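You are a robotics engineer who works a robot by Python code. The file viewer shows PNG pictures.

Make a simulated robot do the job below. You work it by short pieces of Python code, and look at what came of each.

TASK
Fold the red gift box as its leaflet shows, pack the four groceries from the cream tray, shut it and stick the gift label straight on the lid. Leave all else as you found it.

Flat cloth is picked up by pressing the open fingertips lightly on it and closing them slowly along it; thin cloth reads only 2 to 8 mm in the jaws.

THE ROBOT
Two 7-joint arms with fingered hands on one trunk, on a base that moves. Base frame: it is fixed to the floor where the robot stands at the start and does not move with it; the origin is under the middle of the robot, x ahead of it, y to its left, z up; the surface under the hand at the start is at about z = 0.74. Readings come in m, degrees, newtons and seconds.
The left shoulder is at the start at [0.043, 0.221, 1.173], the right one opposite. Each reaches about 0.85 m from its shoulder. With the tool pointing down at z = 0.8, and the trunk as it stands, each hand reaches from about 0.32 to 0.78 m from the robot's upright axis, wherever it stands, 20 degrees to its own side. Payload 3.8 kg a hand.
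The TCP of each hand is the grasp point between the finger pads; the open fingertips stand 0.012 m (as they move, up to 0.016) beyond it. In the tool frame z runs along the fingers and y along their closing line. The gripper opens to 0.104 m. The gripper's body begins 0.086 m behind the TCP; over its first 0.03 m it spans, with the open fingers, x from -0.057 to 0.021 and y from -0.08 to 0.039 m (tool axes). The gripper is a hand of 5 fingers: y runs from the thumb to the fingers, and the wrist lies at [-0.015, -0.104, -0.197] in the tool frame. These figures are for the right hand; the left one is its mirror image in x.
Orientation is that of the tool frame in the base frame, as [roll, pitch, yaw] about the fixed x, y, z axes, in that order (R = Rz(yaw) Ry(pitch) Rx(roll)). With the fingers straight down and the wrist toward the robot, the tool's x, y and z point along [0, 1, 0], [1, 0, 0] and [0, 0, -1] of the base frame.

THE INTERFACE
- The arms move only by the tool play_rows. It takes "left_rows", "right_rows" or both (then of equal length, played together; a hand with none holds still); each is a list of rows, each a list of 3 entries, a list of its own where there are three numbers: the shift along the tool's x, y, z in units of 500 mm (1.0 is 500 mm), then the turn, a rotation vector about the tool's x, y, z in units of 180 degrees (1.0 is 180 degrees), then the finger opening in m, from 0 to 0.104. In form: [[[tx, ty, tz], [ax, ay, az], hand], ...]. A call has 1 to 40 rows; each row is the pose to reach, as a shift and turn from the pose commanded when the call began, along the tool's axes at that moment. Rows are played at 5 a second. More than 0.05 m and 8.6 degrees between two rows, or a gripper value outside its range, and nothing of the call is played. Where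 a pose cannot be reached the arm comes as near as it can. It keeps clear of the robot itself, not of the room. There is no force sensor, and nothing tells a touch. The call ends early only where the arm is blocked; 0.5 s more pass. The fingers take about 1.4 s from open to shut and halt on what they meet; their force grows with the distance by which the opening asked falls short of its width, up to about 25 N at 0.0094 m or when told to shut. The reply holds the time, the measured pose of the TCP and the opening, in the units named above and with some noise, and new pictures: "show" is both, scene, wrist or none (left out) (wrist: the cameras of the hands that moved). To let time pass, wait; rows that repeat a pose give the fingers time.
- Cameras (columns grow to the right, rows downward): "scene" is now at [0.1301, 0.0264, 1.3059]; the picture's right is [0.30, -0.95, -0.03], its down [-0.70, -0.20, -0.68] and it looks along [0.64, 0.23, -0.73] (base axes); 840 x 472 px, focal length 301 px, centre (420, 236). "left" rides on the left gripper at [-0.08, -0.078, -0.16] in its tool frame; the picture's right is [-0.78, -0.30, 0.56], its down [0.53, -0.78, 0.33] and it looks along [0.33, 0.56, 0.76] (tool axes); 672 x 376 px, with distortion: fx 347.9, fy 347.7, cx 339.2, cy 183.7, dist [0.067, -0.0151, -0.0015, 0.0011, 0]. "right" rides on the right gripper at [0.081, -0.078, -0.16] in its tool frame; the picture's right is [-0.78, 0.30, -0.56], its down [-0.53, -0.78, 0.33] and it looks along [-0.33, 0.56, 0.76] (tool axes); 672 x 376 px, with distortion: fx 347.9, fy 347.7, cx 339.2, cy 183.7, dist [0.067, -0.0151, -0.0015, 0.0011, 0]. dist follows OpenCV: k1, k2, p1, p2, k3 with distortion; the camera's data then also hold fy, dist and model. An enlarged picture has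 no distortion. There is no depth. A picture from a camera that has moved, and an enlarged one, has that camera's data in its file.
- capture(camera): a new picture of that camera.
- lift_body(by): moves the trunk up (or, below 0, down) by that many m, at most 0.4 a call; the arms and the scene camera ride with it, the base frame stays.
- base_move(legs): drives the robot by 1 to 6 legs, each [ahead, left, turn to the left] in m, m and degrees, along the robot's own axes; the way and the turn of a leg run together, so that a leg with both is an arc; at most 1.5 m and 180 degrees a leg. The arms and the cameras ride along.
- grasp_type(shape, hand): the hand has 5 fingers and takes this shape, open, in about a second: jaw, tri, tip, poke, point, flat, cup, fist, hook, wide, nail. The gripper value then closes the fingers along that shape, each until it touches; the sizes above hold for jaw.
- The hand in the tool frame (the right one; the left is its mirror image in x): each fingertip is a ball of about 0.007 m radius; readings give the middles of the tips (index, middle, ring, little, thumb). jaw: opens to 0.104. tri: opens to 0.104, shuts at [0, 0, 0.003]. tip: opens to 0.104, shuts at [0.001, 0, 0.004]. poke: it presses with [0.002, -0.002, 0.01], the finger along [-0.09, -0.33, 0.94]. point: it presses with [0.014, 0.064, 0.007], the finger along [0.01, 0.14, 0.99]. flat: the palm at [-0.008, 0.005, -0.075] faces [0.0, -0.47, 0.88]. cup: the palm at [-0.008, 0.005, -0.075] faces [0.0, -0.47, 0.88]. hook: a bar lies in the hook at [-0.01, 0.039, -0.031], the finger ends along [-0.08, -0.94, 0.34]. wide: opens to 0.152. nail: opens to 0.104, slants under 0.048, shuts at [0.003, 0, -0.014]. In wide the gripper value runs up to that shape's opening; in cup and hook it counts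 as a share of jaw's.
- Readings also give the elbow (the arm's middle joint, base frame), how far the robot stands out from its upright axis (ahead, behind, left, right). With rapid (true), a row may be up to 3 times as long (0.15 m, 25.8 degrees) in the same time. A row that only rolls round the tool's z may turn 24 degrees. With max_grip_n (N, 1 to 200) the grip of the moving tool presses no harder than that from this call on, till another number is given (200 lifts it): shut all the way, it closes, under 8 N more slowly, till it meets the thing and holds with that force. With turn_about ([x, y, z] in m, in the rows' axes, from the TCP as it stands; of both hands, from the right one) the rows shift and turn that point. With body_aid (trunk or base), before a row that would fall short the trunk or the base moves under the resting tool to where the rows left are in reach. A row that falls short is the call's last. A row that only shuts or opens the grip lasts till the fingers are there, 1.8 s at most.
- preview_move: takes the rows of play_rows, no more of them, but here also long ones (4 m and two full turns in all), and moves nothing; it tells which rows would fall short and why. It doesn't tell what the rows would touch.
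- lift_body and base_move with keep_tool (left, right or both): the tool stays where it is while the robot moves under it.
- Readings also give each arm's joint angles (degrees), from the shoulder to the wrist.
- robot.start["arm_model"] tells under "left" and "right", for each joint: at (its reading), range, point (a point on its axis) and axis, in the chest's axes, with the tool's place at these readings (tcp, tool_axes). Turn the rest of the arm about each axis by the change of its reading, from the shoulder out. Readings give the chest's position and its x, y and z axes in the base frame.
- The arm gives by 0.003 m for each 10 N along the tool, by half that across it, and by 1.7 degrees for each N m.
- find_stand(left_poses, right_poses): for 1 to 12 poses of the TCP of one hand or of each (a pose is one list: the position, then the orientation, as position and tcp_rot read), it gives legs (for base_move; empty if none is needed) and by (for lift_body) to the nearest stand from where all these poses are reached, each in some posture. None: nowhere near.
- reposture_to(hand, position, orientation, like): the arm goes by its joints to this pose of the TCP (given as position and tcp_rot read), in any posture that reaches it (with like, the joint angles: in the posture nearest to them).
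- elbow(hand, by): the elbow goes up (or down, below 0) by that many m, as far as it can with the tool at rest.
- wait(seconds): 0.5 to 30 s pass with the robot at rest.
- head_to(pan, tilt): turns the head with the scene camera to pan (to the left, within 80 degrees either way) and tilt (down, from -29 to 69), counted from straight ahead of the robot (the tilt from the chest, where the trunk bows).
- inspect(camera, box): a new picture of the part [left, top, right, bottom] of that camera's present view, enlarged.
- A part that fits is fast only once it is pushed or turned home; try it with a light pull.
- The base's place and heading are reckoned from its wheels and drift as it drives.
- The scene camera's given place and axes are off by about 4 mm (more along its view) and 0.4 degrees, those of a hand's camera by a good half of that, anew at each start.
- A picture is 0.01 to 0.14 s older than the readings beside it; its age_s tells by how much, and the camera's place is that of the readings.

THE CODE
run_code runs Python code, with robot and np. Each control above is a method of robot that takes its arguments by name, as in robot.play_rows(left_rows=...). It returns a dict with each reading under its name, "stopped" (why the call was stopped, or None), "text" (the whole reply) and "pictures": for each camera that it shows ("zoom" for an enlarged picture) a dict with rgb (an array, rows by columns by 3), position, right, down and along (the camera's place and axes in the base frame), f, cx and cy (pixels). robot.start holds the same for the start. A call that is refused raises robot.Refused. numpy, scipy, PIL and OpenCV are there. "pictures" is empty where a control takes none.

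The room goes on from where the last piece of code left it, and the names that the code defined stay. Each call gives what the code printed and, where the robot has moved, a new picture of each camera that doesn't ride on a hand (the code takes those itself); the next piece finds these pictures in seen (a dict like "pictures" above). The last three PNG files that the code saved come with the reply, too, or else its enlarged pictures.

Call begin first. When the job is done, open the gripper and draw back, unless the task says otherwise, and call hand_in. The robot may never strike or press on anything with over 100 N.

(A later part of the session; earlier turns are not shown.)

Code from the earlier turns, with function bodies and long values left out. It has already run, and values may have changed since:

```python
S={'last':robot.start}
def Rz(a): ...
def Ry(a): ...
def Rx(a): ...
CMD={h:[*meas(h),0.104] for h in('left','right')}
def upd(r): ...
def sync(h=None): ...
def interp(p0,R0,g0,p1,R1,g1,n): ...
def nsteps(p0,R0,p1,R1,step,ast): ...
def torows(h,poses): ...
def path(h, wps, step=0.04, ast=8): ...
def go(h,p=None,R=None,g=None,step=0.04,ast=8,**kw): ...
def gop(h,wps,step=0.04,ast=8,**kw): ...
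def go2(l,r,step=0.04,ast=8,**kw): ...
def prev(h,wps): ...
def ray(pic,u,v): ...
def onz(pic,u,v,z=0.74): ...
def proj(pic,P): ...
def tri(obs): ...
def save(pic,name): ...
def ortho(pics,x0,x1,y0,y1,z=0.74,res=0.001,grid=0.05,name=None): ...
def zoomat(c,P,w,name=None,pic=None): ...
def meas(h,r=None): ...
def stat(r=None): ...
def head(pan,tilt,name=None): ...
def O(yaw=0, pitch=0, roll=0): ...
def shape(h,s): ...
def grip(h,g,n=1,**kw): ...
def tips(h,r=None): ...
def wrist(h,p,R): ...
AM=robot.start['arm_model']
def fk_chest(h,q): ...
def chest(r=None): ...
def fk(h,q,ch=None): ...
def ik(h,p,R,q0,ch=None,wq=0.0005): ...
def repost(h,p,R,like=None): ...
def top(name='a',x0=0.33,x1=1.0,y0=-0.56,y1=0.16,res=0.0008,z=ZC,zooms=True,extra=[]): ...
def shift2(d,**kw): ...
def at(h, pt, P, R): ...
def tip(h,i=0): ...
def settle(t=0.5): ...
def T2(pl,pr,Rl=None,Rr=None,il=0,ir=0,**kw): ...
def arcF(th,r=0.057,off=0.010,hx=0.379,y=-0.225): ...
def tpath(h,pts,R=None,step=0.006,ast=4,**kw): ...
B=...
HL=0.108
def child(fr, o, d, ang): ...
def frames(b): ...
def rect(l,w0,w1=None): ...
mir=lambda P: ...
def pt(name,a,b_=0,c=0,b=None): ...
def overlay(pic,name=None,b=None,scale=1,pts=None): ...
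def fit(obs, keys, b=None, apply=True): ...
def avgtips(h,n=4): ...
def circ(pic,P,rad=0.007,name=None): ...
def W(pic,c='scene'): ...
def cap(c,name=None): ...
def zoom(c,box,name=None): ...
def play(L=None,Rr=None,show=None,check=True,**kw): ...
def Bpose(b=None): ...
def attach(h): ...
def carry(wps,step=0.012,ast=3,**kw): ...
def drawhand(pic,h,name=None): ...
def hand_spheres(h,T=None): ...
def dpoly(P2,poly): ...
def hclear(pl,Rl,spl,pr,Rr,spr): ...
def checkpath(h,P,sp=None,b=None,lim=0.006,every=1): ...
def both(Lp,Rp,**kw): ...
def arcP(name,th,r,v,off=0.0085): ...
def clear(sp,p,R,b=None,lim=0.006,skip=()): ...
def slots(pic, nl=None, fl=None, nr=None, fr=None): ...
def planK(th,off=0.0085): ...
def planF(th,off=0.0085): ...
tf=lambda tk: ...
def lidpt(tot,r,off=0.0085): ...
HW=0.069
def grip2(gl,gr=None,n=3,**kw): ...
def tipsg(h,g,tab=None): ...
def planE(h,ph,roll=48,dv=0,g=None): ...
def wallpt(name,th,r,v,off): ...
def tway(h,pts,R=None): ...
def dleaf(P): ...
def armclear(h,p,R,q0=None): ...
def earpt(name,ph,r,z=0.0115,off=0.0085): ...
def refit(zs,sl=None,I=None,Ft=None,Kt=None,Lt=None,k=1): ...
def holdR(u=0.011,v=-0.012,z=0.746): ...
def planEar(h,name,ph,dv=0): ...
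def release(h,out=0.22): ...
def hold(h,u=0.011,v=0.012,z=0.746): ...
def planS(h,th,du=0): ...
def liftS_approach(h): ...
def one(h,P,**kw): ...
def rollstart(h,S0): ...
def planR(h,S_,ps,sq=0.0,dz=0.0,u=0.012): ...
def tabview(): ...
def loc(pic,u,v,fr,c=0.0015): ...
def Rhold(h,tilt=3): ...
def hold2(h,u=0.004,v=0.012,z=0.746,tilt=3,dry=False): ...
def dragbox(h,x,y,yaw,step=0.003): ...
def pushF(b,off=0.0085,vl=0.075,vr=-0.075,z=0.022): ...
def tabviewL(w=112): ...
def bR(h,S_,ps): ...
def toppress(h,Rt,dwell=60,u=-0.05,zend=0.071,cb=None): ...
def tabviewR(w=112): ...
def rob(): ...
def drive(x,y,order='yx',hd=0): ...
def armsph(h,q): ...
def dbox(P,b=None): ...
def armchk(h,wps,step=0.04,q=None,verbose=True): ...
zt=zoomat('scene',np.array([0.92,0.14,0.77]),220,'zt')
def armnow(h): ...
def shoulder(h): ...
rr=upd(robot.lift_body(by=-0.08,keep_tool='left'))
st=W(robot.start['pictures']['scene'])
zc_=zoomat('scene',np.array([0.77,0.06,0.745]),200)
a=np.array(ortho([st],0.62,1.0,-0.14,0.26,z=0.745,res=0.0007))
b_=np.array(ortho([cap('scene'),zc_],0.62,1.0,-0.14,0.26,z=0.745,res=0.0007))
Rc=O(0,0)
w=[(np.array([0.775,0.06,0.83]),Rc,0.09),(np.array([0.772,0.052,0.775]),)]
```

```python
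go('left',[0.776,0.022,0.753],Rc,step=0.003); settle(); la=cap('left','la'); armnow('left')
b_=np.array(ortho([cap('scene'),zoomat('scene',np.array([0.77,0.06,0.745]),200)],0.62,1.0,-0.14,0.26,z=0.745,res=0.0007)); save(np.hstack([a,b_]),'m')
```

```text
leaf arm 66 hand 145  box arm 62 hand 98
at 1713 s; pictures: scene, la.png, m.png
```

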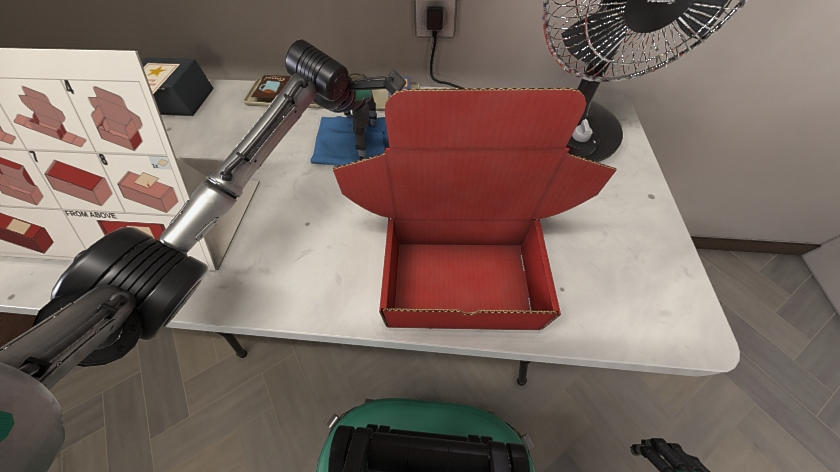

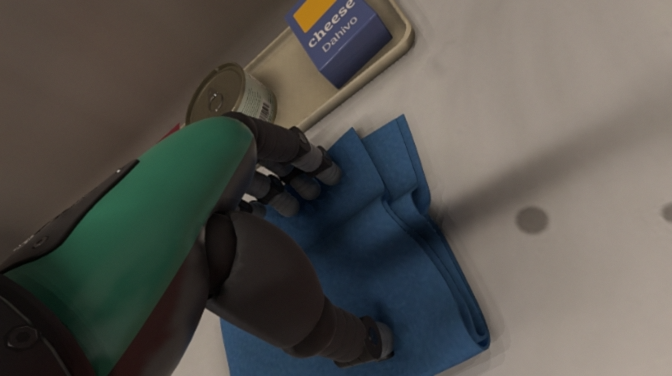

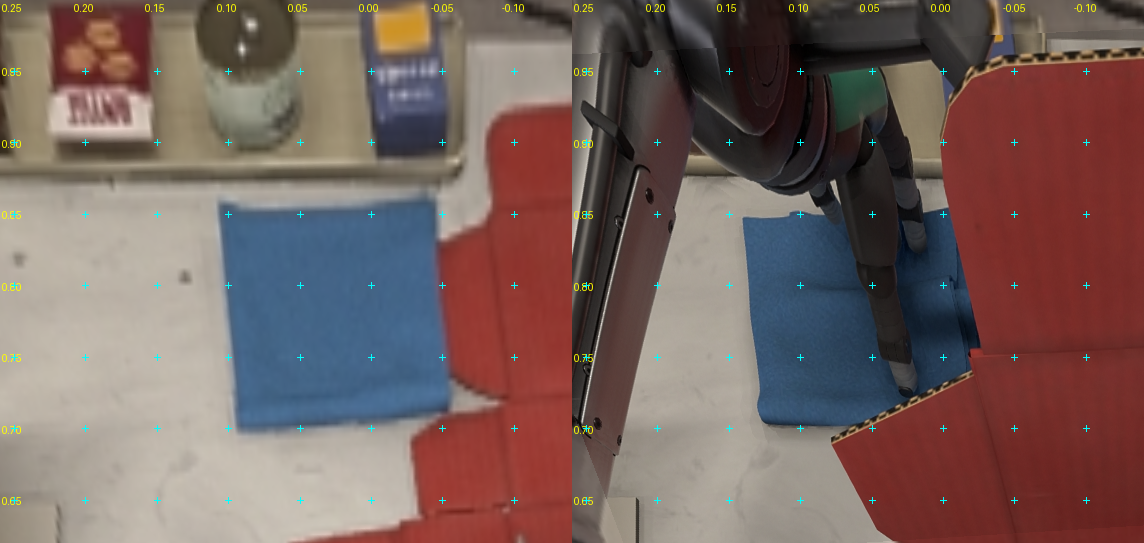

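```python
print(tips('left'),S['last']['left_grip_width'])
go('left',[0.778,0.005,0.7535],Rc,0.097,step=0.003); go('left',[0.78,-0.010,0.7535],Rc,step=0.003); settle(); print(tips('left')); armnow('left')
go('left',[0.78,-0.010,0.80],Rc,step=0.008); gop('left',[(np.array([0.76,0.08,0.86]),O(-5,15))],step=0.02); settle()
la=cap('left','la')
b_=np.array(ortho([la],0.62,1.0,-0.14,0.26,z=0.745,res=0.0007)); save(np.hstack([a,b_]),'m')
```

```text
[[0.826  0.0159 0.7502]
 [0.8257 0.0335 0.751 ]
 [0.8206 0.048  0.7542]
 [0.8212 0.0642 0.767 ]
 [0.7291 0.0231 0.7501]] 0.0831
[[ 0.8356 -0.0179  0.7513]
 [ 0.836   0.0001  0.75  ]
 [ 0.8372  0.0171  0.7544]
 [ 0.8359  0.0313  0.7722]
 [ 0.7247 -0.0112  0.7501]]
leaf arm 69 hand 177  box arm 44 hand 95
at 1721 s; pictures: scene, la.png, m.png
```

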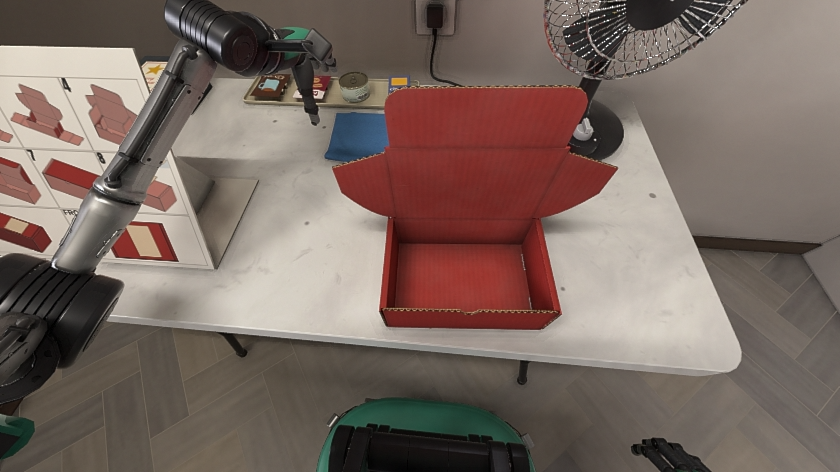

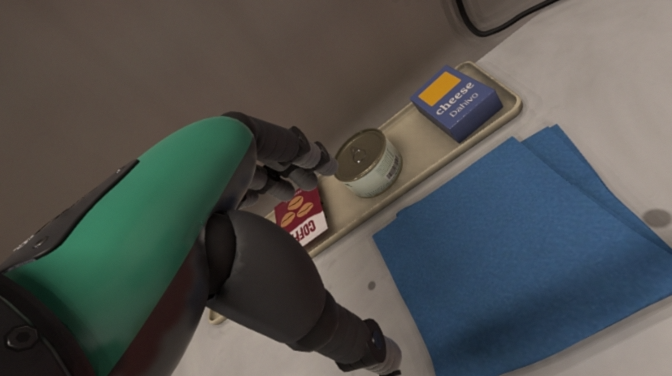

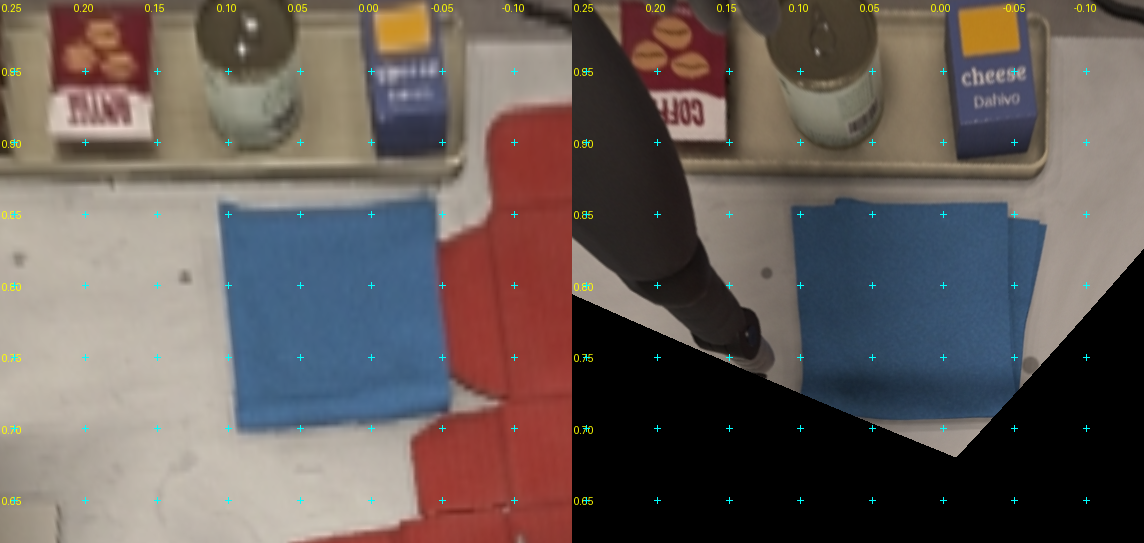

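```python
w=[(np.array([0.22,-0.50,0.60]),O(50,25)),(np.array([0.18,-0.47,0.66]),O(100,35))]
print(robot.preview_move(right_rows=torows('right',path('right',w)))['text'][:200])
gop('right',w,step=0.03,ast=7); settle(); stat(); r0=cap('right','r0')
```

```text
every row is in reach
right fingertips at the last pose, as now bent (base frame): [[0.274, -0.39, 0.673], [0.29, -0.383, 0.673], [0.306, -0.378, 0.676], [0.322, -0.377, 0.687], [0.299, -0.431, 0.642]
left [0.7604 0.0792 0.8585] [ -0.3 -15.   -5.1] g 0.0939 err mm [ 0.4 -0.8 -1.5] ang 0.4 J [51.3, 38.7, -27.0, 102.1, 30.5, -69.0, 26.2] elb [0.34 0.25 0.9 ]
right [ 0.1797 -0.4689  0.6602] [  0.1 -35.1  99.4] g 0.0428 err mm [-0.3  1.1  0.2] ang 0.5 J [-50.8, 36.7, 32.8, 103.7, 114.3, -103.7, -129.8] elb [-0.02 -0.55  0.95]
t 1724.6 stopped None chest [ 0.137 -0.141  1.075]
at 1725 s; pictures: scene, r0.png
```

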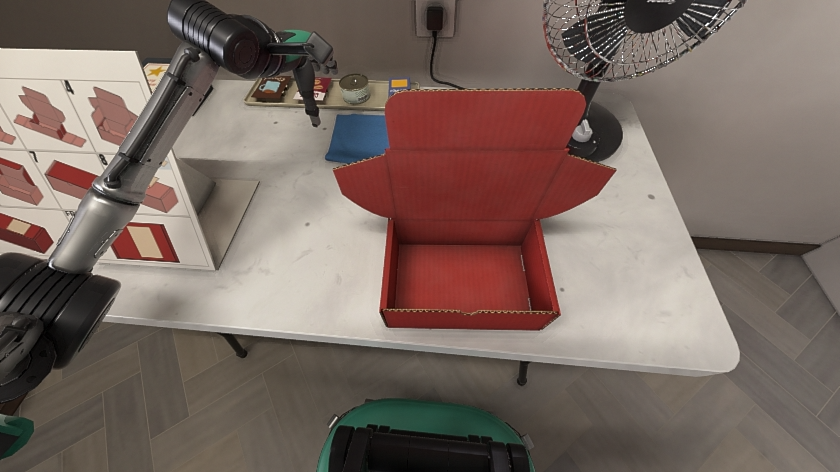

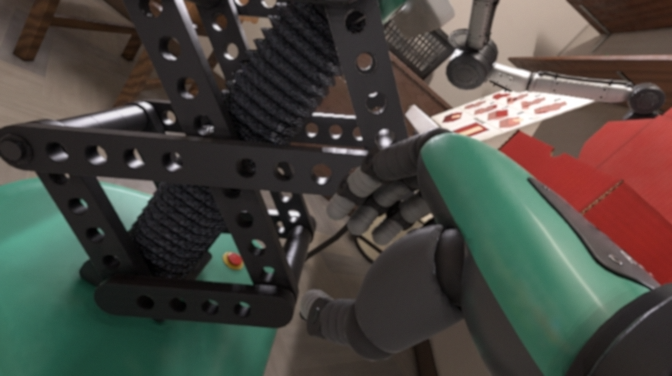

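```python
r=rob(); print(r)
for yy in (0.09,0.13):
  for uv in ((386,137),(405,165),(285,305),(10,150),(352,20),(372,15),(440,20),(400,10)):
    o,d=ray(r0,*uv); t=(r[1]-yy-o[1])/d[1]; print(yy,uv,np.round(o+t*d-[r[0],0,0],3))
```

```text
[ 0.0948 -0.1405 -0.2   ]
0.09 (386, 137) [ 0.112 -0.23   0.698]
0.09 (405, 165) [ 0.152 -0.23   0.687]
0.09 (285, 305) [ 0.162 -0.23   0.424]
0.09 (10, 150) [-0.227 -0.23   0.396]
0.09 (352, 20) [ 0.003 -0.23   0.768]
0.09 (372, 15) [ 0.016 -0.23   0.784]
0.09 (440, 20) [ 0.074 -0.23   0.823]
0.09 (400, 10) [ 0.036 -0.23   0.805]
0.13 (386, 137) [ 0.104 -0.27   0.703]
0.13 (405, 165) [ 0.14  -0.27   0.693]
0.13 (285, 305) [ 0.149 -0.27   0.456]
0.13 (10, 150) [-0.202 -0.27   0.431]
0.13 (352, 20) [ 0.006 -0.27   0.766]
0.13 (372, 15) [ 0.018 -0.27   0.78 ]
0.13 (440, 20) [ 0.069 -0.27   0.815]
0.13 (400, 10) [ 0.035 -0.27   0.799]
at 1725 s; pictures: none, as the robot has not moved
```

```python
gop('right',[(np.array([0.20,-0.50,0.60]),O(50,25)),(np.array([0.17,-0.52,0.55]),O(5,10))],step=0.03,ast=7); settle()
print(AM['left']['range'],AM['right']['range'])
X,e=tri([(zt,763,55),(st,471,123)]); print('plug',X,e)
X,e=tri([(zt,815,101),(st,486,135)]); print('plate',X,e)
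def Rg(h,yaw,tilt,flip=False):
    s=(1 if h=='left' else -1)*(-1 if flip else 1)
    return Rz(yaw)@Ry(-tilt)@O(-s*90,0)
def chest_at(x,y,hd,dz=0):
    c,C=chest(); r=rob(); Q=Rz(hd-r[2]); return Q@(c-[r[0],r[1],0])+[x,y,dz],Q@C
def solve(h,p,R,ch,seeds=None):
    best=None
    for q0 in seeds or ([50,35,-30,60,30,-60,20],[60,20,-50,50,80,-70,-60],[60,20,-50,50,-60,-70,90]):
        q,e,a=ik(h,p,R,q0,ch,wq=0.002)
        if best is None or e+a<best[1]+best[2]-0.2: best=(q,e,a)
    q=best[0]; pts=fk(h,q,ch)[2]
    A=np.vstack([np.c_[np.linspace(pts[1],pts[3],8),np.full(8,0.05)],np.c_[np.linspace(pts[3],pts[5],10),np.interp(np.arange(10),[0,2,9],[0.065,0.04,0.04])]])
    return q.round(),round(best[1],1),round(best[2],1),'d %.3f'%np.linalg.norm(pts[5]-pts[1]),'elb',np.round(pts[3],2),'leaf %.0f box %.0f'%(1000*(dleaf(A[:,:3])-A[:,3]).min(),1000*(dbox(A[:,:3])-A[:,3]).min())
for nm,p,R,sts in (('cheese',[0.927,-0.03,0.763],Rg('left',7,20),[(0.19,-0.14,0),(0.16,-0.11,-15)]),('can',[0.9335,0.0765,0.762],O(-55,5),[(0.19,-0.16,0),(0.16,-0.13,-15)]),
   ('coffee',[0.93,0.178,0.758],Rg('left',0,15,True),[(0.19,-0.14,0),(0.16,-0.11,-15)]),('cocoa',[0.931,0.281,0.758],Rg('left',0,15,True),[(0.19,-0.16,0),(0.16,-0.13,-15)])):
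    for s_ in sts: print(nm,s_,solve('left',np.array(p),R,chest_at(*s_)))
```

```text
[[-66.0, 170.0], [-23.0, 147.0], [-147.0, 147.0], [2.0, 144.0], [-164.0, 164.0], [-115.0, 115.0], [-172.0, 172.0]] [[-66.0, 170.0], [-23.0, 147.0], [-147.0, 147.0], [2.0, 144.0], [-164.0, 164.0], [-115.0, 115.0], [-172.0, 172.0]]
plug [ 1.0936 -0.1026  0.8325] [1.4, 1.4]
plate [ 1.0304 -0.1459  0.8273] [1.6, 1.6]
cheese (0.19, -0.14, 0) (array([ 74.,   9., -28.,  41.,  61., -69., -83.]), np.float64(0.0), np.float64(0.0), 'd 0.601', 'elb', array([0.54, 0.11, 0.94]), 'leaf 41 box 60')
cheese (0.16, -0.11, -15) (array([ 65.,  28., -24.,  55.,  65., -69., -76.]), np.float64(0.0), np.float64(0.0), 'd 0.577', 'elb', array([0.54, 0.15, 0.92]), 'leaf 7 box 89')
can (0.19, -0.16, 0) (array([ 87.,  13., -13.,  11.,  56., -68., -75.]), np.float64(2.8), np.float64(0.8), 'd 0.623', 'elb', array([0.55, 0.12, 1.01]), 'leaf 38 box 92')
can (0.16, -0.13, -15) (array([ 69.,  33., -12.,  39.,  65., -73., -62.]), np.float64(0.0), np.float64(0.0), 'd 0.605', 'elb', array([0.55, 0.15, 0.95]), 'leaf 2 box 99')
coffee (0.19, -0.14, 0) (array([ 76.,  11., -36.,  38.,  -3., -87., 106.]), np.float64(0.0), np.float64(0.0), 'd 0.606', 'elb', array([0.54, 0.12, 0.95]), 'leaf 35 box 68')
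coffee (0.16, -0.11, -15) (array([ 65.,  28., -24.,  53.,  -3., -94., 106.]), np.float64(0.0), np.float64(0.0), 'd 0.582', 'elb', array([0.54, 0.14, 0.92]), 'leaf 8 box 88')
cocoa (0.19, -0.16, 0) (array([ 81.,  19., -36.,  26.,   3., -74.,  98.]), np.float64(0.0), np.float64(0.0), 'd 0.618', 'elb', array([0.54, 0.14, 0.98]), 'leaf 20 box 95')
cocoa (0.16, -0.13, -15) (array([ 65.,  38., -22.,  46.,   2., -83.,  99.]), np.float64(0.0), np.float64(0.0), 'd 0.594', 'elb', array([0.54, 0.17, 0.94]), 'leaf -14 box 118')
at 1729 s; pictures: scene
```

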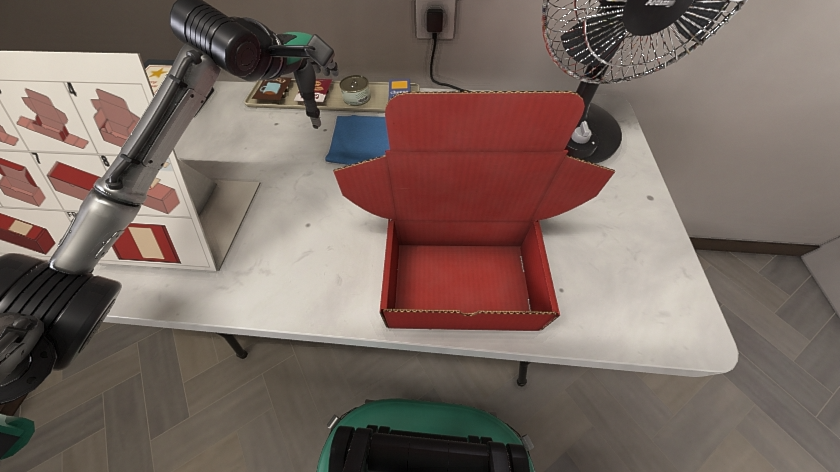

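```python
gop('left',[(np.array([0.72,0.10,0.86]),O(-5,25))],step=0.02); armnow('left')
drive(-0.10,-0.16,order='xy'); armnow('left'); head(0,40); stat()
zs=zoomat('scene',pt('base',0,0,0.06),300,'zs'); overlay(zs,'ov')
```

```text
leaf arm 55 hand 42  box arm 117 hand 47
robot [-0.096 -0.158 -0.3  ]
leaf arm 201 hand 85  box arm 184 hand 67
left [0.5285 0.0797 0.8594] [ -0.1 -24.9  -5.2] g 0.0939 err mm [-0.  -0.1  0. ] ang 0.0 J [34.3, 47.4, -19.1, 116.3, 24.8, -57.9, 32.9] elb [0.08 0.27 0.89]
right [-0.0232 -0.5393  0.5515] [  0.1 -10.1   5. ] g 0.0428 err mm [ 0.   0.  -0.1] ang 0.0 J [-61.5, -1.4, 33.0, 108.4, 118.8, -37.2, -109.5] elb [-0.3  -0.39  0.97]
t 1733.9 stopped None chest [-0.057 -0.16   1.076]
at 1734 s; pictures: scene, zs.png, ov.png
```

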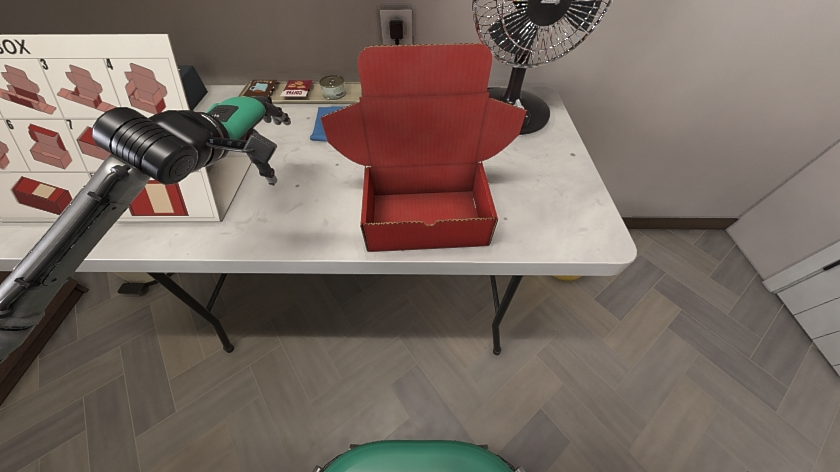

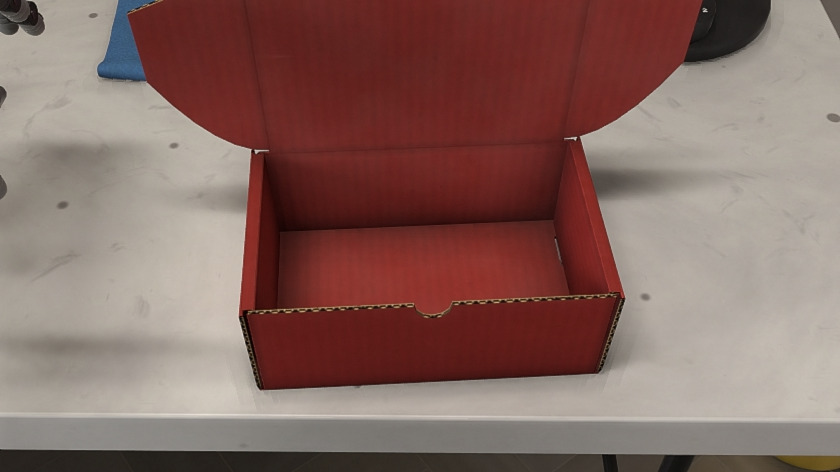

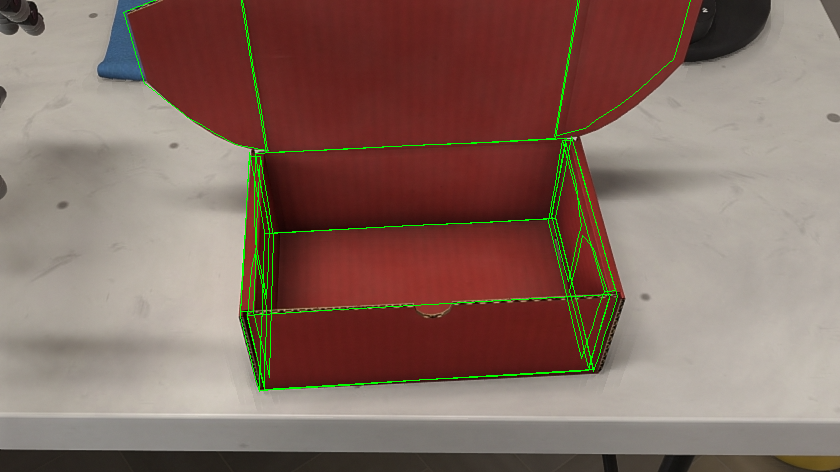

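```python
def boxfit(zs,nl,nr,Fl,Fr,Kl=None,Kr=None):
    o=[(zs,*nl,'base',-HW,HL),(zs,*nr,'base',-HW,-HL),(zs,*Fl,'F',0.075,-0.1045),(zs,*Fr,'F',0.075,0.1045)]
    if Kl: o.append((zs,*Kl,'K',0.075,0.097))
    if Kr: o.append((zs,*Kr,'K',0.075,-0.097))
    return fit(o,['x','y','yaw'])
boxfit(zs,(260,389),(600,373),(248,312),(617,295),(269,151),(564,139))
grip('left',0.07); settle(); spl=hand_spheres('left'); Tl=np.array(S['last']['left_fingertips'])
def pushL(b,off=0.0085,roll=-18,u=-0.006):
    R=Rz(b['yaw'])@Rx(roll)@O(4,0)
    return at('left',(Tl[0]+Tl[4])/2,pt('base',u,HL+off,0.026,b=b),R),R
for roll in (-12,-18,-25):
    p,R=pushL(B,roll=roll); print(roll,np.round(p,3),clear(spl,p,R,lim=0.012),np.round((p+Tl@R.T-pt('base',0,0,0))@Rz(B['yaw']),4)[[0,4]])
```

```text
{'x': 0.4677, 'y': -0.1781, 'yaw': 2.8875} resid mm [1.5 2.  1.6 1.8 2.2 1.9]
-12 [ 0.455 -0.058  0.771] ['F:thumb 9', 'FL:thumb 3', 'KL:indexTip 3', 'SL:thumb -1', 'PL:thumb 2', 'IL:thumb 6'] [[ 0.0358  0.1164  0.0256]
 [-0.0478  0.1166  0.0264]]
-18 [ 0.455 -0.058  0.771] ['F:thumb 11', 'FL:thumbTip 3', 'KL:indexTip 3', 'SL:thumbTip -0', 'PL:thumb 7', 'IL:thumbTip 7'] [[ 0.0358  0.1163  0.0256]
 [-0.0478  0.1167  0.0264]]
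-25 [ 0.455 -0.058  0.77 ] ['FL:thumbTip 3', 'KL:indexTip 3', 'SL:thumbTip -0', 'IL:thumbTip 7', 'table:ringTip 10'] [[ 0.0358  0.1163  0.0257]
 [-0.0478  0.1167  0.0263]]
at 1736 s; pictures: scene
```

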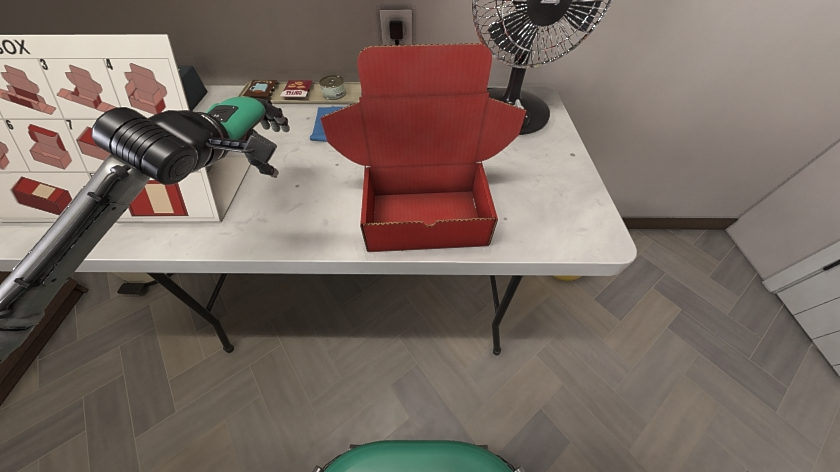

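```python
p,R=pushL(B,0.035,-22)
w=[(p+[0,0.03,0.04],R),(p,R)]; armchk('left',w); gop('left',w,step=0.02,ast=6); settle(); sync('left')
go('left',*pushL(B,0.011,-22),step=0.008)
bt=dict(B); bt.update(x=0.464,y=-0.28,yaw=0)
go('left',*pushL(bt,0.0085,-22),step=0.006); settle(); B.update(bt)
p,R=pushL(B,0.04,-22); go('left',p,R,step=0.01); gop('left',[(p+[-0.01,0.08,0.08],O(0,10))],step=0.025); settle()
zs=zoomat('scene',pt('base',0,0,0.06),300,'zs'); overlay(zs,'ov')
```

```text
ikerr 0.0  leaf arm 210 hand 100  box arm 143 hand 26 q [ 32.  35. -24. 116.  31. -74.  51.] elb [0.09 0.22 0.84]
at 1748 s; pictures: scene, zs.png, ov.png
```

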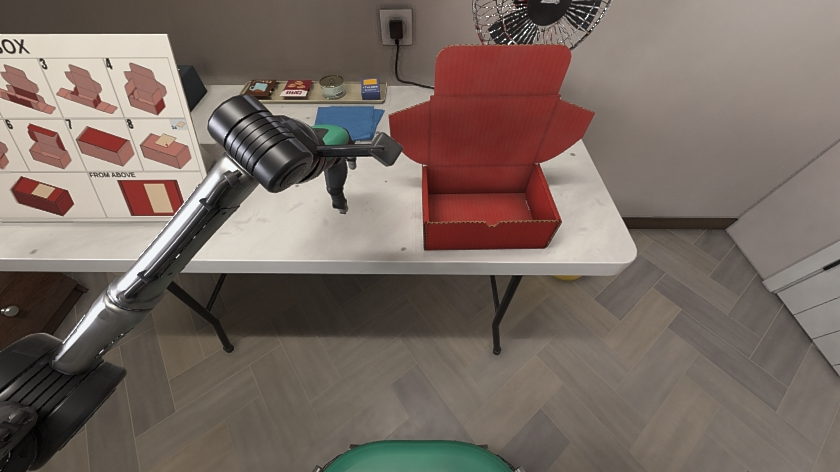

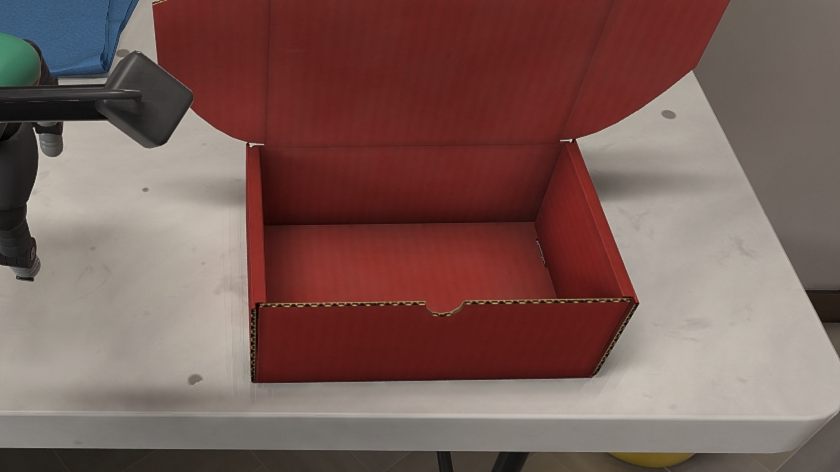

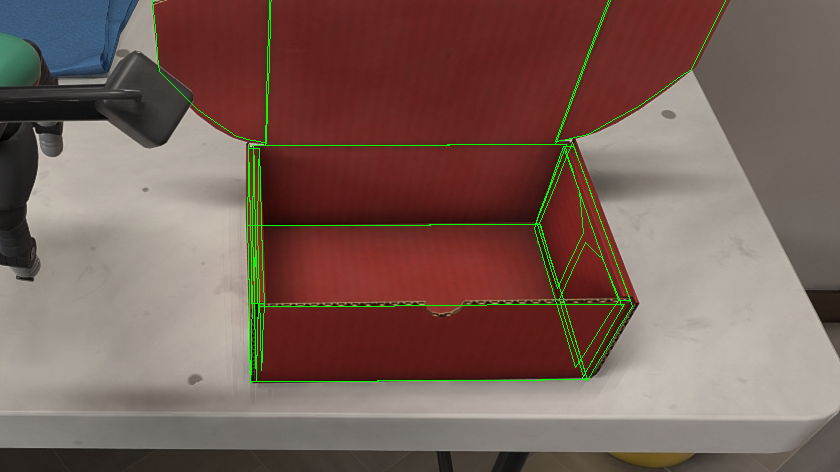

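```python
boxfit(zs,(253,382),(594,377),(259,304),(631,300),(267,145),(561,142))
def drive2(pts,hd=None,keep=None):
    r=rob(); legs=[]; cur=r[:2].copy()
    for P in pts:
        d=Rz(-r[2])@np.array([P[0]-cur[0],P[1]-cur[1],0]); cur=np.array(P[:2],float)
        if np.hypot(*d[:2])>0.003: legs.append([float(d[0]),float(d[1]),0.0])
    if hd is not None and abs(hd-r[2])>0.7: legs.append([0,0,float(hd-r[2])])
    if legs:
        rr=upd(robot.base_move(legs=legs,**({'keep_tool':keep} if keep else {})))
        if rr['stopped']: print('STOPPED',rr['stopped'])
    settle(); sync(); print('robot',np.round(rob(),3))
gop('left',[(np.array([0.44,0.0,0.86]),O(-30,10))],step=0.025)
drive2([],hd=-20,keep='left'); stat(); head(20,40)
Rch=Rg('left',7,20); pch=np.array([0.927,-0.030,0.7635])
w=[(np.array([0.47,0.0,0.85]),Rg('left',15,20),0.075),(np.array([0.66,0.0,0.83]),Rch)]
armchk('left',w); print(robot.preview_move(left_rows=torows('left',path('left',w)))['text'][:200])
```

```text
{'x': 0.4653, 'y': -0.2825, 'yaw': 0.1448} resid mm [1.6 1.8 2.3 1.9 1.  1.5]
robot [ -0.093  -0.157 -20.7  ]
left [ 0.4409 -0.0052  0.8611] [  0.5 -10.3 -30.5] g 0.068 err mm [0. 0. 0.] ang 0.0 J [-13.4, 52.4, 34.2, 137.6, 56.9, -68.4, 12.4] elb [0.09 0.26 0.91]
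right [-0.1572 -0.5405  0.5513] [  0.1 -10.1 -15.2] g 0.0428 err mm [0. 0. 0.] ang 0.0 J [-61.5, -1.4, 33.0, 108.4, 118.8, -37.1, -109.5] elb [-0.36 -0.3   0.97]
t 1752.7 stopped None chest [-0.059 -0.172  1.077]
ikerr 0.0  leaf arm 79 hand 65  box arm 198 hand 64 q [ 59.  48. -19.  68.  78. -75. -73.] elb [0.28 0.16 0.95]
every row is in reach
left fingertips at the last pose, as now bent (base frame): [[0.65, 0.122, 0.823], [0.665, 0.128, 0.829], [0.678, 0.132, 0.838], [0.687, 0.136, 0.855], [0.624, 0.203, 0.826]]
at 1754 s; pictures: scene
```

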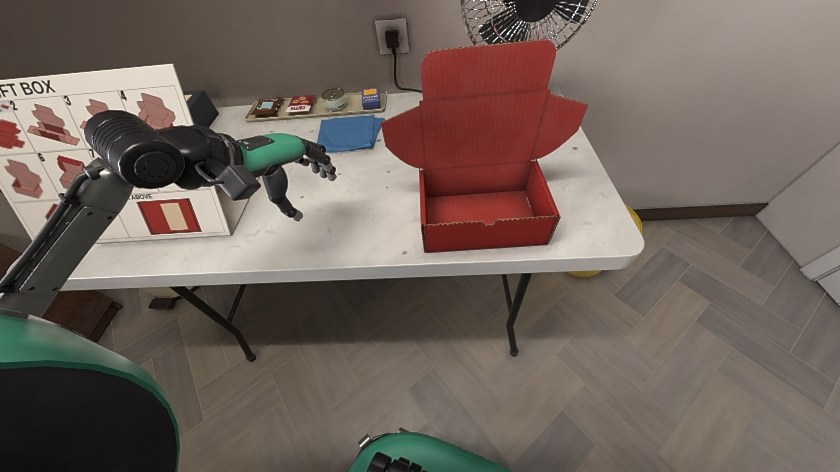

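```python
w=[(np.array([0.47,0.0,0.85]),Rg('left',15,20),0.075),(np.array([0.66,0.02,0.83]),Rch)]
gop('left',w,step=0.025,ast=6); settle(); stat(); armnow('left')
drive2([(-0.093,-0.21),(0.04,-0.21)]); armnow('left'); stat()
s1=head(25,45)
```

```text
left [0.6596 0.0206 0.8295] [ 20.1   0.  -83.3] g 0.0733 err mm [-0.4  0.6 -0.5] ang 0.3 J [59.7, 52.7, -23.8, 66.6, 83.4, -73.3, -75.8] elb [0.28 0.18 0.96]
right [-0.1572 -0.5405  0.5513] [  0.1 -10.1 -15.2] g 0.0428 err mm [0. 0. 0.] ang 0.0 J [-61.4, -1.3, 32.9, 108.1, 118.7, -37.1, -109.6] elb [-0.36 -0.3   0.97]
t 1758.3 stopped None chest [-0.058 -0.173  1.078]
leaf arm 60 hand 44  box arm 221 hand 129
robot [  0.041  -0.213 -20.6  ]
leaf arm 85 hand 142  box arm 186 hand 165
left [ 0.7925 -0.0342  0.8296] [ 20.    0.1 -83.4] g 0.0733 err mm [0. 0. 0.] ang 0.0 J [59.7, 52.7, -23.8, 66.7, 83.4, -73.3, -75.8] elb [0.41 0.13 0.96]
right [-0.0256 -0.5925  0.5516] [  0.1 -10.1 -15.3] g 0.0428 err mm [0. 0. 0.] ang 0.0 J [-61.4, -1.3, 32.9, 108.1, 118.7, -37.1, -109.6] elb [-0.23 -0.36  0.97]
t 1761.5 stopped None chest [ 0.073 -0.226  1.078]
at 1763 s; pictures: scene
```

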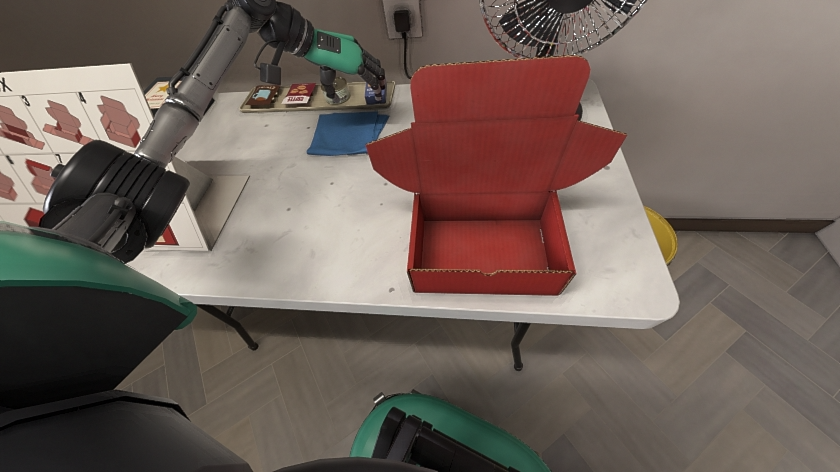

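```python
for uv in ((400,394),(470,415),(540,465)): print(np.round(onz(s1,*uv,0.35),3),np.round(onz(s1,*uv,0.2),3))
print(np.round(onz(s1,519,368,0),3))
drive2([(0.15,-0.21)]); armnow('left'); stat()
head(28,36)
la=cap('left','la'); S1=zoomat('scene',np.array([0.92,0.02,0.76]),140,'S1')
```

```text
[ 0.282 -0.103  0.35 ] [ 0.294 -0.079  0.2  ]
[ 0.247 -0.276  0.35 ] [ 0.253 -0.282  0.2  ]
[ 0.163 -0.424  0.35 ] [ 0.154 -0.456  0.2  ]
[ 0.416 -0.466  0.   ]
robot [  0.151  -0.209 -20.7  ]
leaf arm 31 hand 210  box arm 177 hand 245
left [ 0.9043 -0.0307  0.8297] [ 20.    0.1 -83.4] g 0.0733 err mm [0. 0. 0.] ang 0.0 J [59.7, 52.7, -23.8, 66.7, 83.4, -73.3, -75.8] elb [0.52 0.13 0.96]
right [ 0.085  -0.5896  0.5509] [  0.1 -10.  -15.4] g 0.0428 err mm [0. 0. 0.] ang 0.0 J [-61.4, -1.3, 32.9, 108.1, 118.7, -37.1, -109.6] elb [-0.12 -0.36  0.97]
t 1764.9 stopped None chest [ 0.185 -0.221  1.078]
at 1766 s; pictures: scene, la.png, S1.png
```

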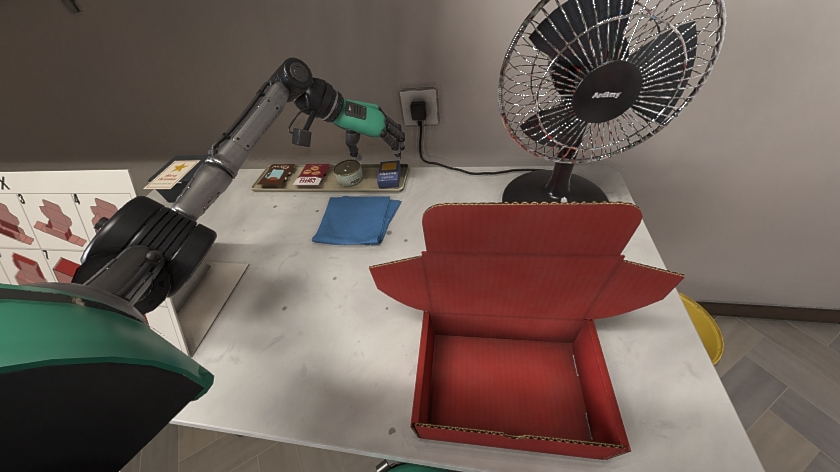

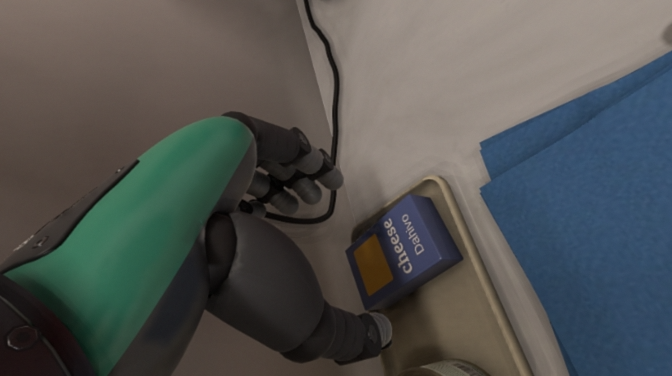

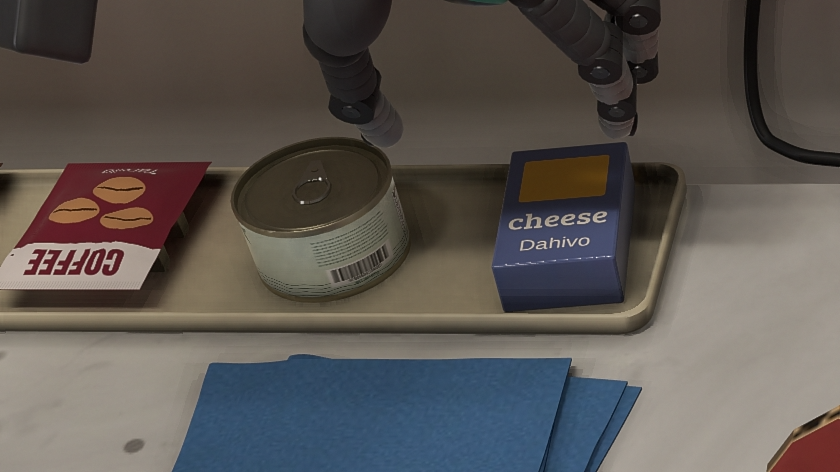

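```python
A1=zoomat('left',np.array([0.927,-0.03,0.765]),200,'A1')
C=[onz(la,*uv,0.770) for uv in ((347,252),(411,195),(441,261),(366,304))]; print(np.round(C,4),np.mean(C,0))
C2=[onz(S1,*uv,0.770) for uv in ((626,143),(614,258),(493,265),(513,152))]; print(np.round(C2,4),np.mean(C2,0))
for a_,b2 in zip(((347,252),(411,195),(441,261),(366,304)),((626,143),(614,258),(493,265),(513,152))): print(tri([(la,*a_),(S1,*b2)]))
print([np.round(onz(la,*uv,0.75),4) for uv in ((425,178),(385,207),(355,228))])
```

```text
[[ 0.9723 -0.0543  0.77  ]
 [ 0.8943 -0.0625  0.77  ]
 [ 0.8917 -0.0145  0.77  ]
 [ 0.9665 -0.0113  0.77  ]] [ 0.9312 -0.0357  0.77  ]
[[ 0.9703 -0.0589  0.77  ]
 [ 0.8924 -0.0669  0.77  ]
 [ 0.8892 -0.0182  0.77  ]
 [ 0.9659 -0.0105  0.77  ]] [ 0.9295 -0.0386  0.77  ]
(array([ 0.9781, -0.0568,  0.7648]), [0.1, 0.1])
(array([ 0.8978, -0.0651,  0.7656]), [0.3, 0.3])
(array([ 0.895 , -0.0159,  0.7653]), [0.1, 0.1])
(array([ 0.9652, -0.0109,  0.7708]), [0.3, 0.3])
[array([ 0.8916, -0.0778,  0.75  ]), array([ 0.936, -0.078,  0.75 ]), array([ 0.9764, -0.0789,  0.75  ])]
at 1766 s; pictures: A1.png
```

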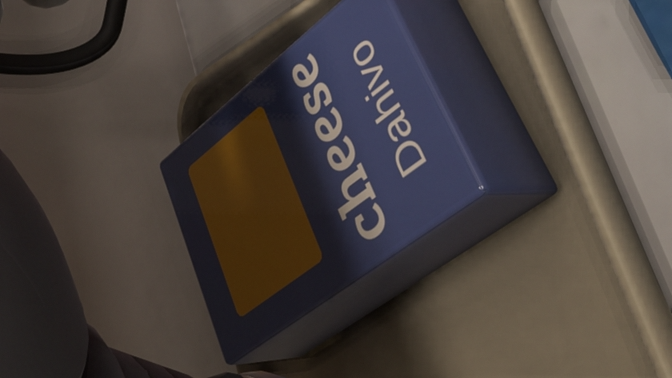

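```python
Rch=Rg('left',6,17); pch=np.array([0.929,-0.0335,0.7635])
w=[(pch+[0,0,0.04],Rch,0.066)]; armchk('left',w+[(pch,)]); gop('left',w,step=0.012); settle(); sync('left'); armnow('left')
go('left',pch+[0,0,0.015],Rch,step=0.008); settle(); print(np.round(tips('left'),4)); la=cap('left','la'); S1=zoomat('scene',np.array([0.92,0.0,0.77]),140,'S1')
```

```text
ikerr 0.0  leaf arm 60 hand 236  box arm 134 hand 269 q [ 66.  43. -27.  46.  82. -72. -88.] elb [0.55 0.08 0.96]
leaf arm 60 hand 236  box arm 143 hand 268
[[ 0.9275 -0.0748  0.7721]
 [ 0.9445 -0.0724  0.7777]
 [ 0.9586 -0.0727  0.7865]
 [ 0.9704 -0.0717  0.8029]
 [ 0.9255  0.0074  0.7765]]
at 1770 s; pictures: scene, la.png, S1.png
```

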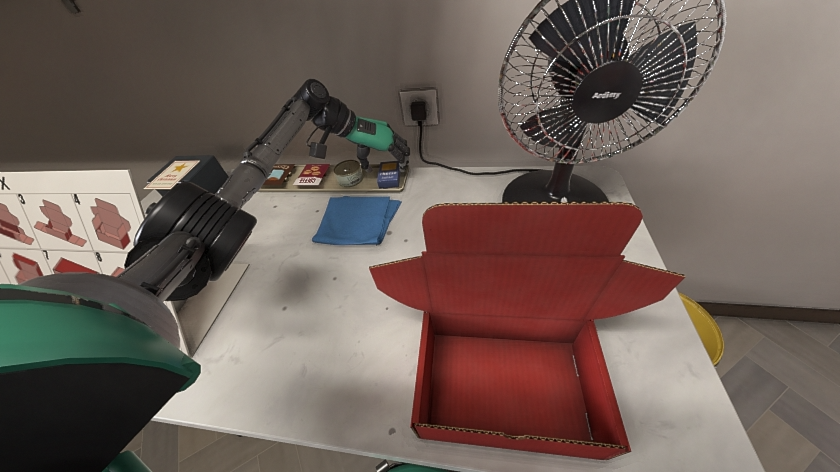

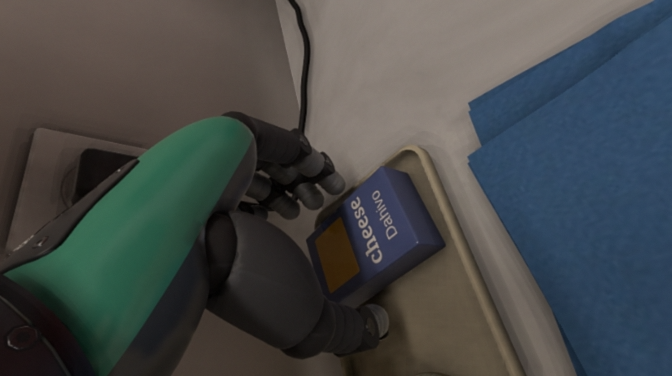

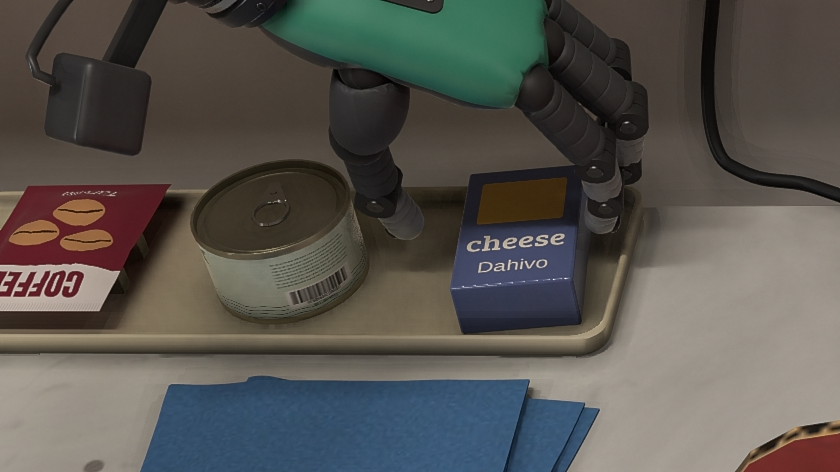

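```python
go('left',pch,Rch,step=0.005); settle(); print(np.round(tips('left'),4))
one('left',[(pch+[0,-0.001,0],Rch,0.059),(pch+[0,-0.002,0],Rch,0.053),(pch+[0,-0.002,-0.001],Rch,0.047),(pch+[0,-0.002,-0.001],Rch,0.03)],max_grip_n=9); settle(0.8)
print(S['last']['left_grip_width'],np.round(tips('left'),4))
p=CMD['left'][0]; go('left',p+[-0.003,0,0.03],step=0.006); go('left',p+[-0.02,0,0.065],step=0.012); settle(); print(S['last']['left_grip_width']); armnow('left')
la=cap('left','la'); S1=zoomat('scene',np.array([0.91,0.0,0.80]),160,'S1')
```

```text
[[ 0.929  -0.0746  0.7591]
 [ 0.945  -0.073   0.764 ]
 [ 0.9591 -0.0733  0.7728]
 [ 0.971  -0.0723  0.7892]
 [ 0.9262  0.0069  0.7628]]
0.0459 [[ 0.9264 -0.0664  0.7566]
 [ 0.9435 -0.0636  0.762 ]
 [ 0.9589 -0.0603  0.7711]
 [ 0.9689 -0.0591  0.786 ]
 [ 0.9254 -0.0051  0.7593]]
0.0458
leaf arm 42 hand 218  box arm 164 hand 255
at 1777 s; pictures: scene, la.png, S1.png
```

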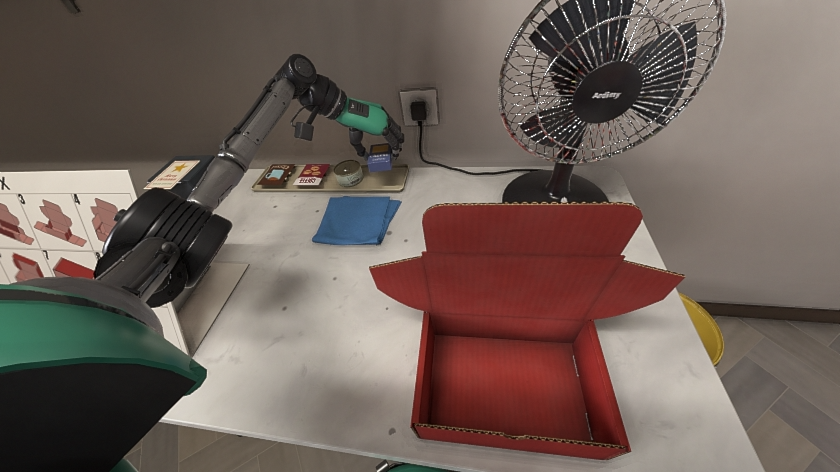

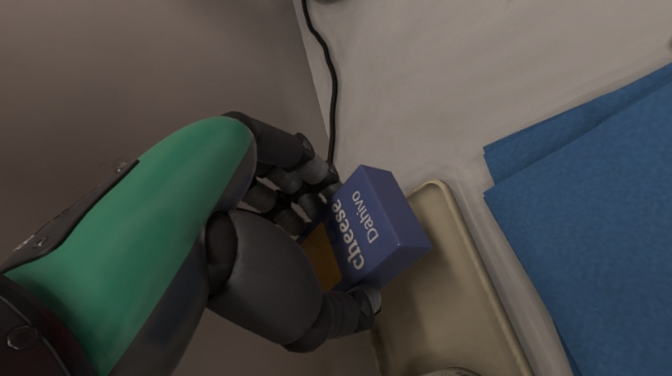

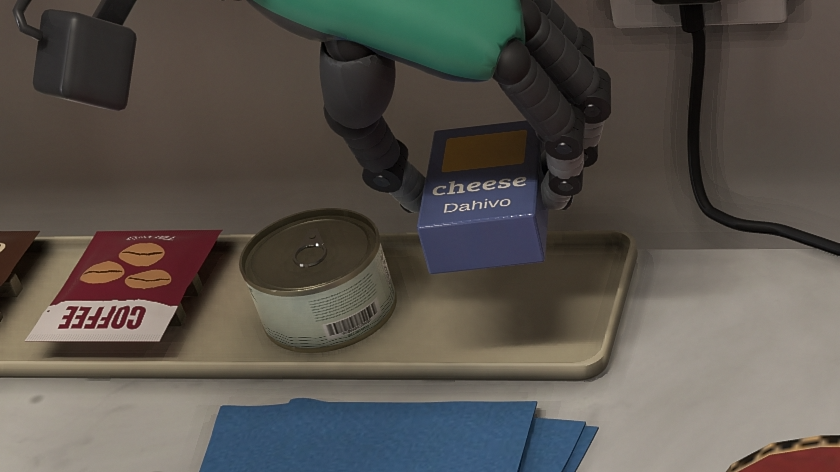

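```python
drive2([(-0.10,-0.21)]); armnow('left')
head(12,42)
def place_path(Rp,v,u=0.005):
    return [(np.array([0.55,0.0,0.85]),),(np.array([0.43,-0.05,0.875]),),(pt('base',-0.02,0.10,0.135),Rp),(pt('base',-0.005,v,0.125),Rp)]
Rp=Rg('left',B['yaw'],17)
w=place_path(Rp,-0.043); armchk('left',w); print(robot.preview_move(left_rows=torows('left',path('left',w)))['text'][:100])
zs=zoomat('scene',pt('base',0,0,0.06),300,'zs'); overlay(zs,'ov')
```

```text
robot [ -0.099  -0.21  -20.4  ]
leaf arm 110 hand 97  box arm 173 hand 94
ikerr 0.0  leaf arm 106 hand 91  box arm 85 hand 29 q [ 57.  32. -34. 107.  57. -81. -29.] elb [0.28 0.03 0.9 ]
every row is in reach
left fingertips at the last pose, as now bent (base frame): [[0.53, -0.233, 0.
at 1781 s; pictures: scene, zs.png, ov.png
```

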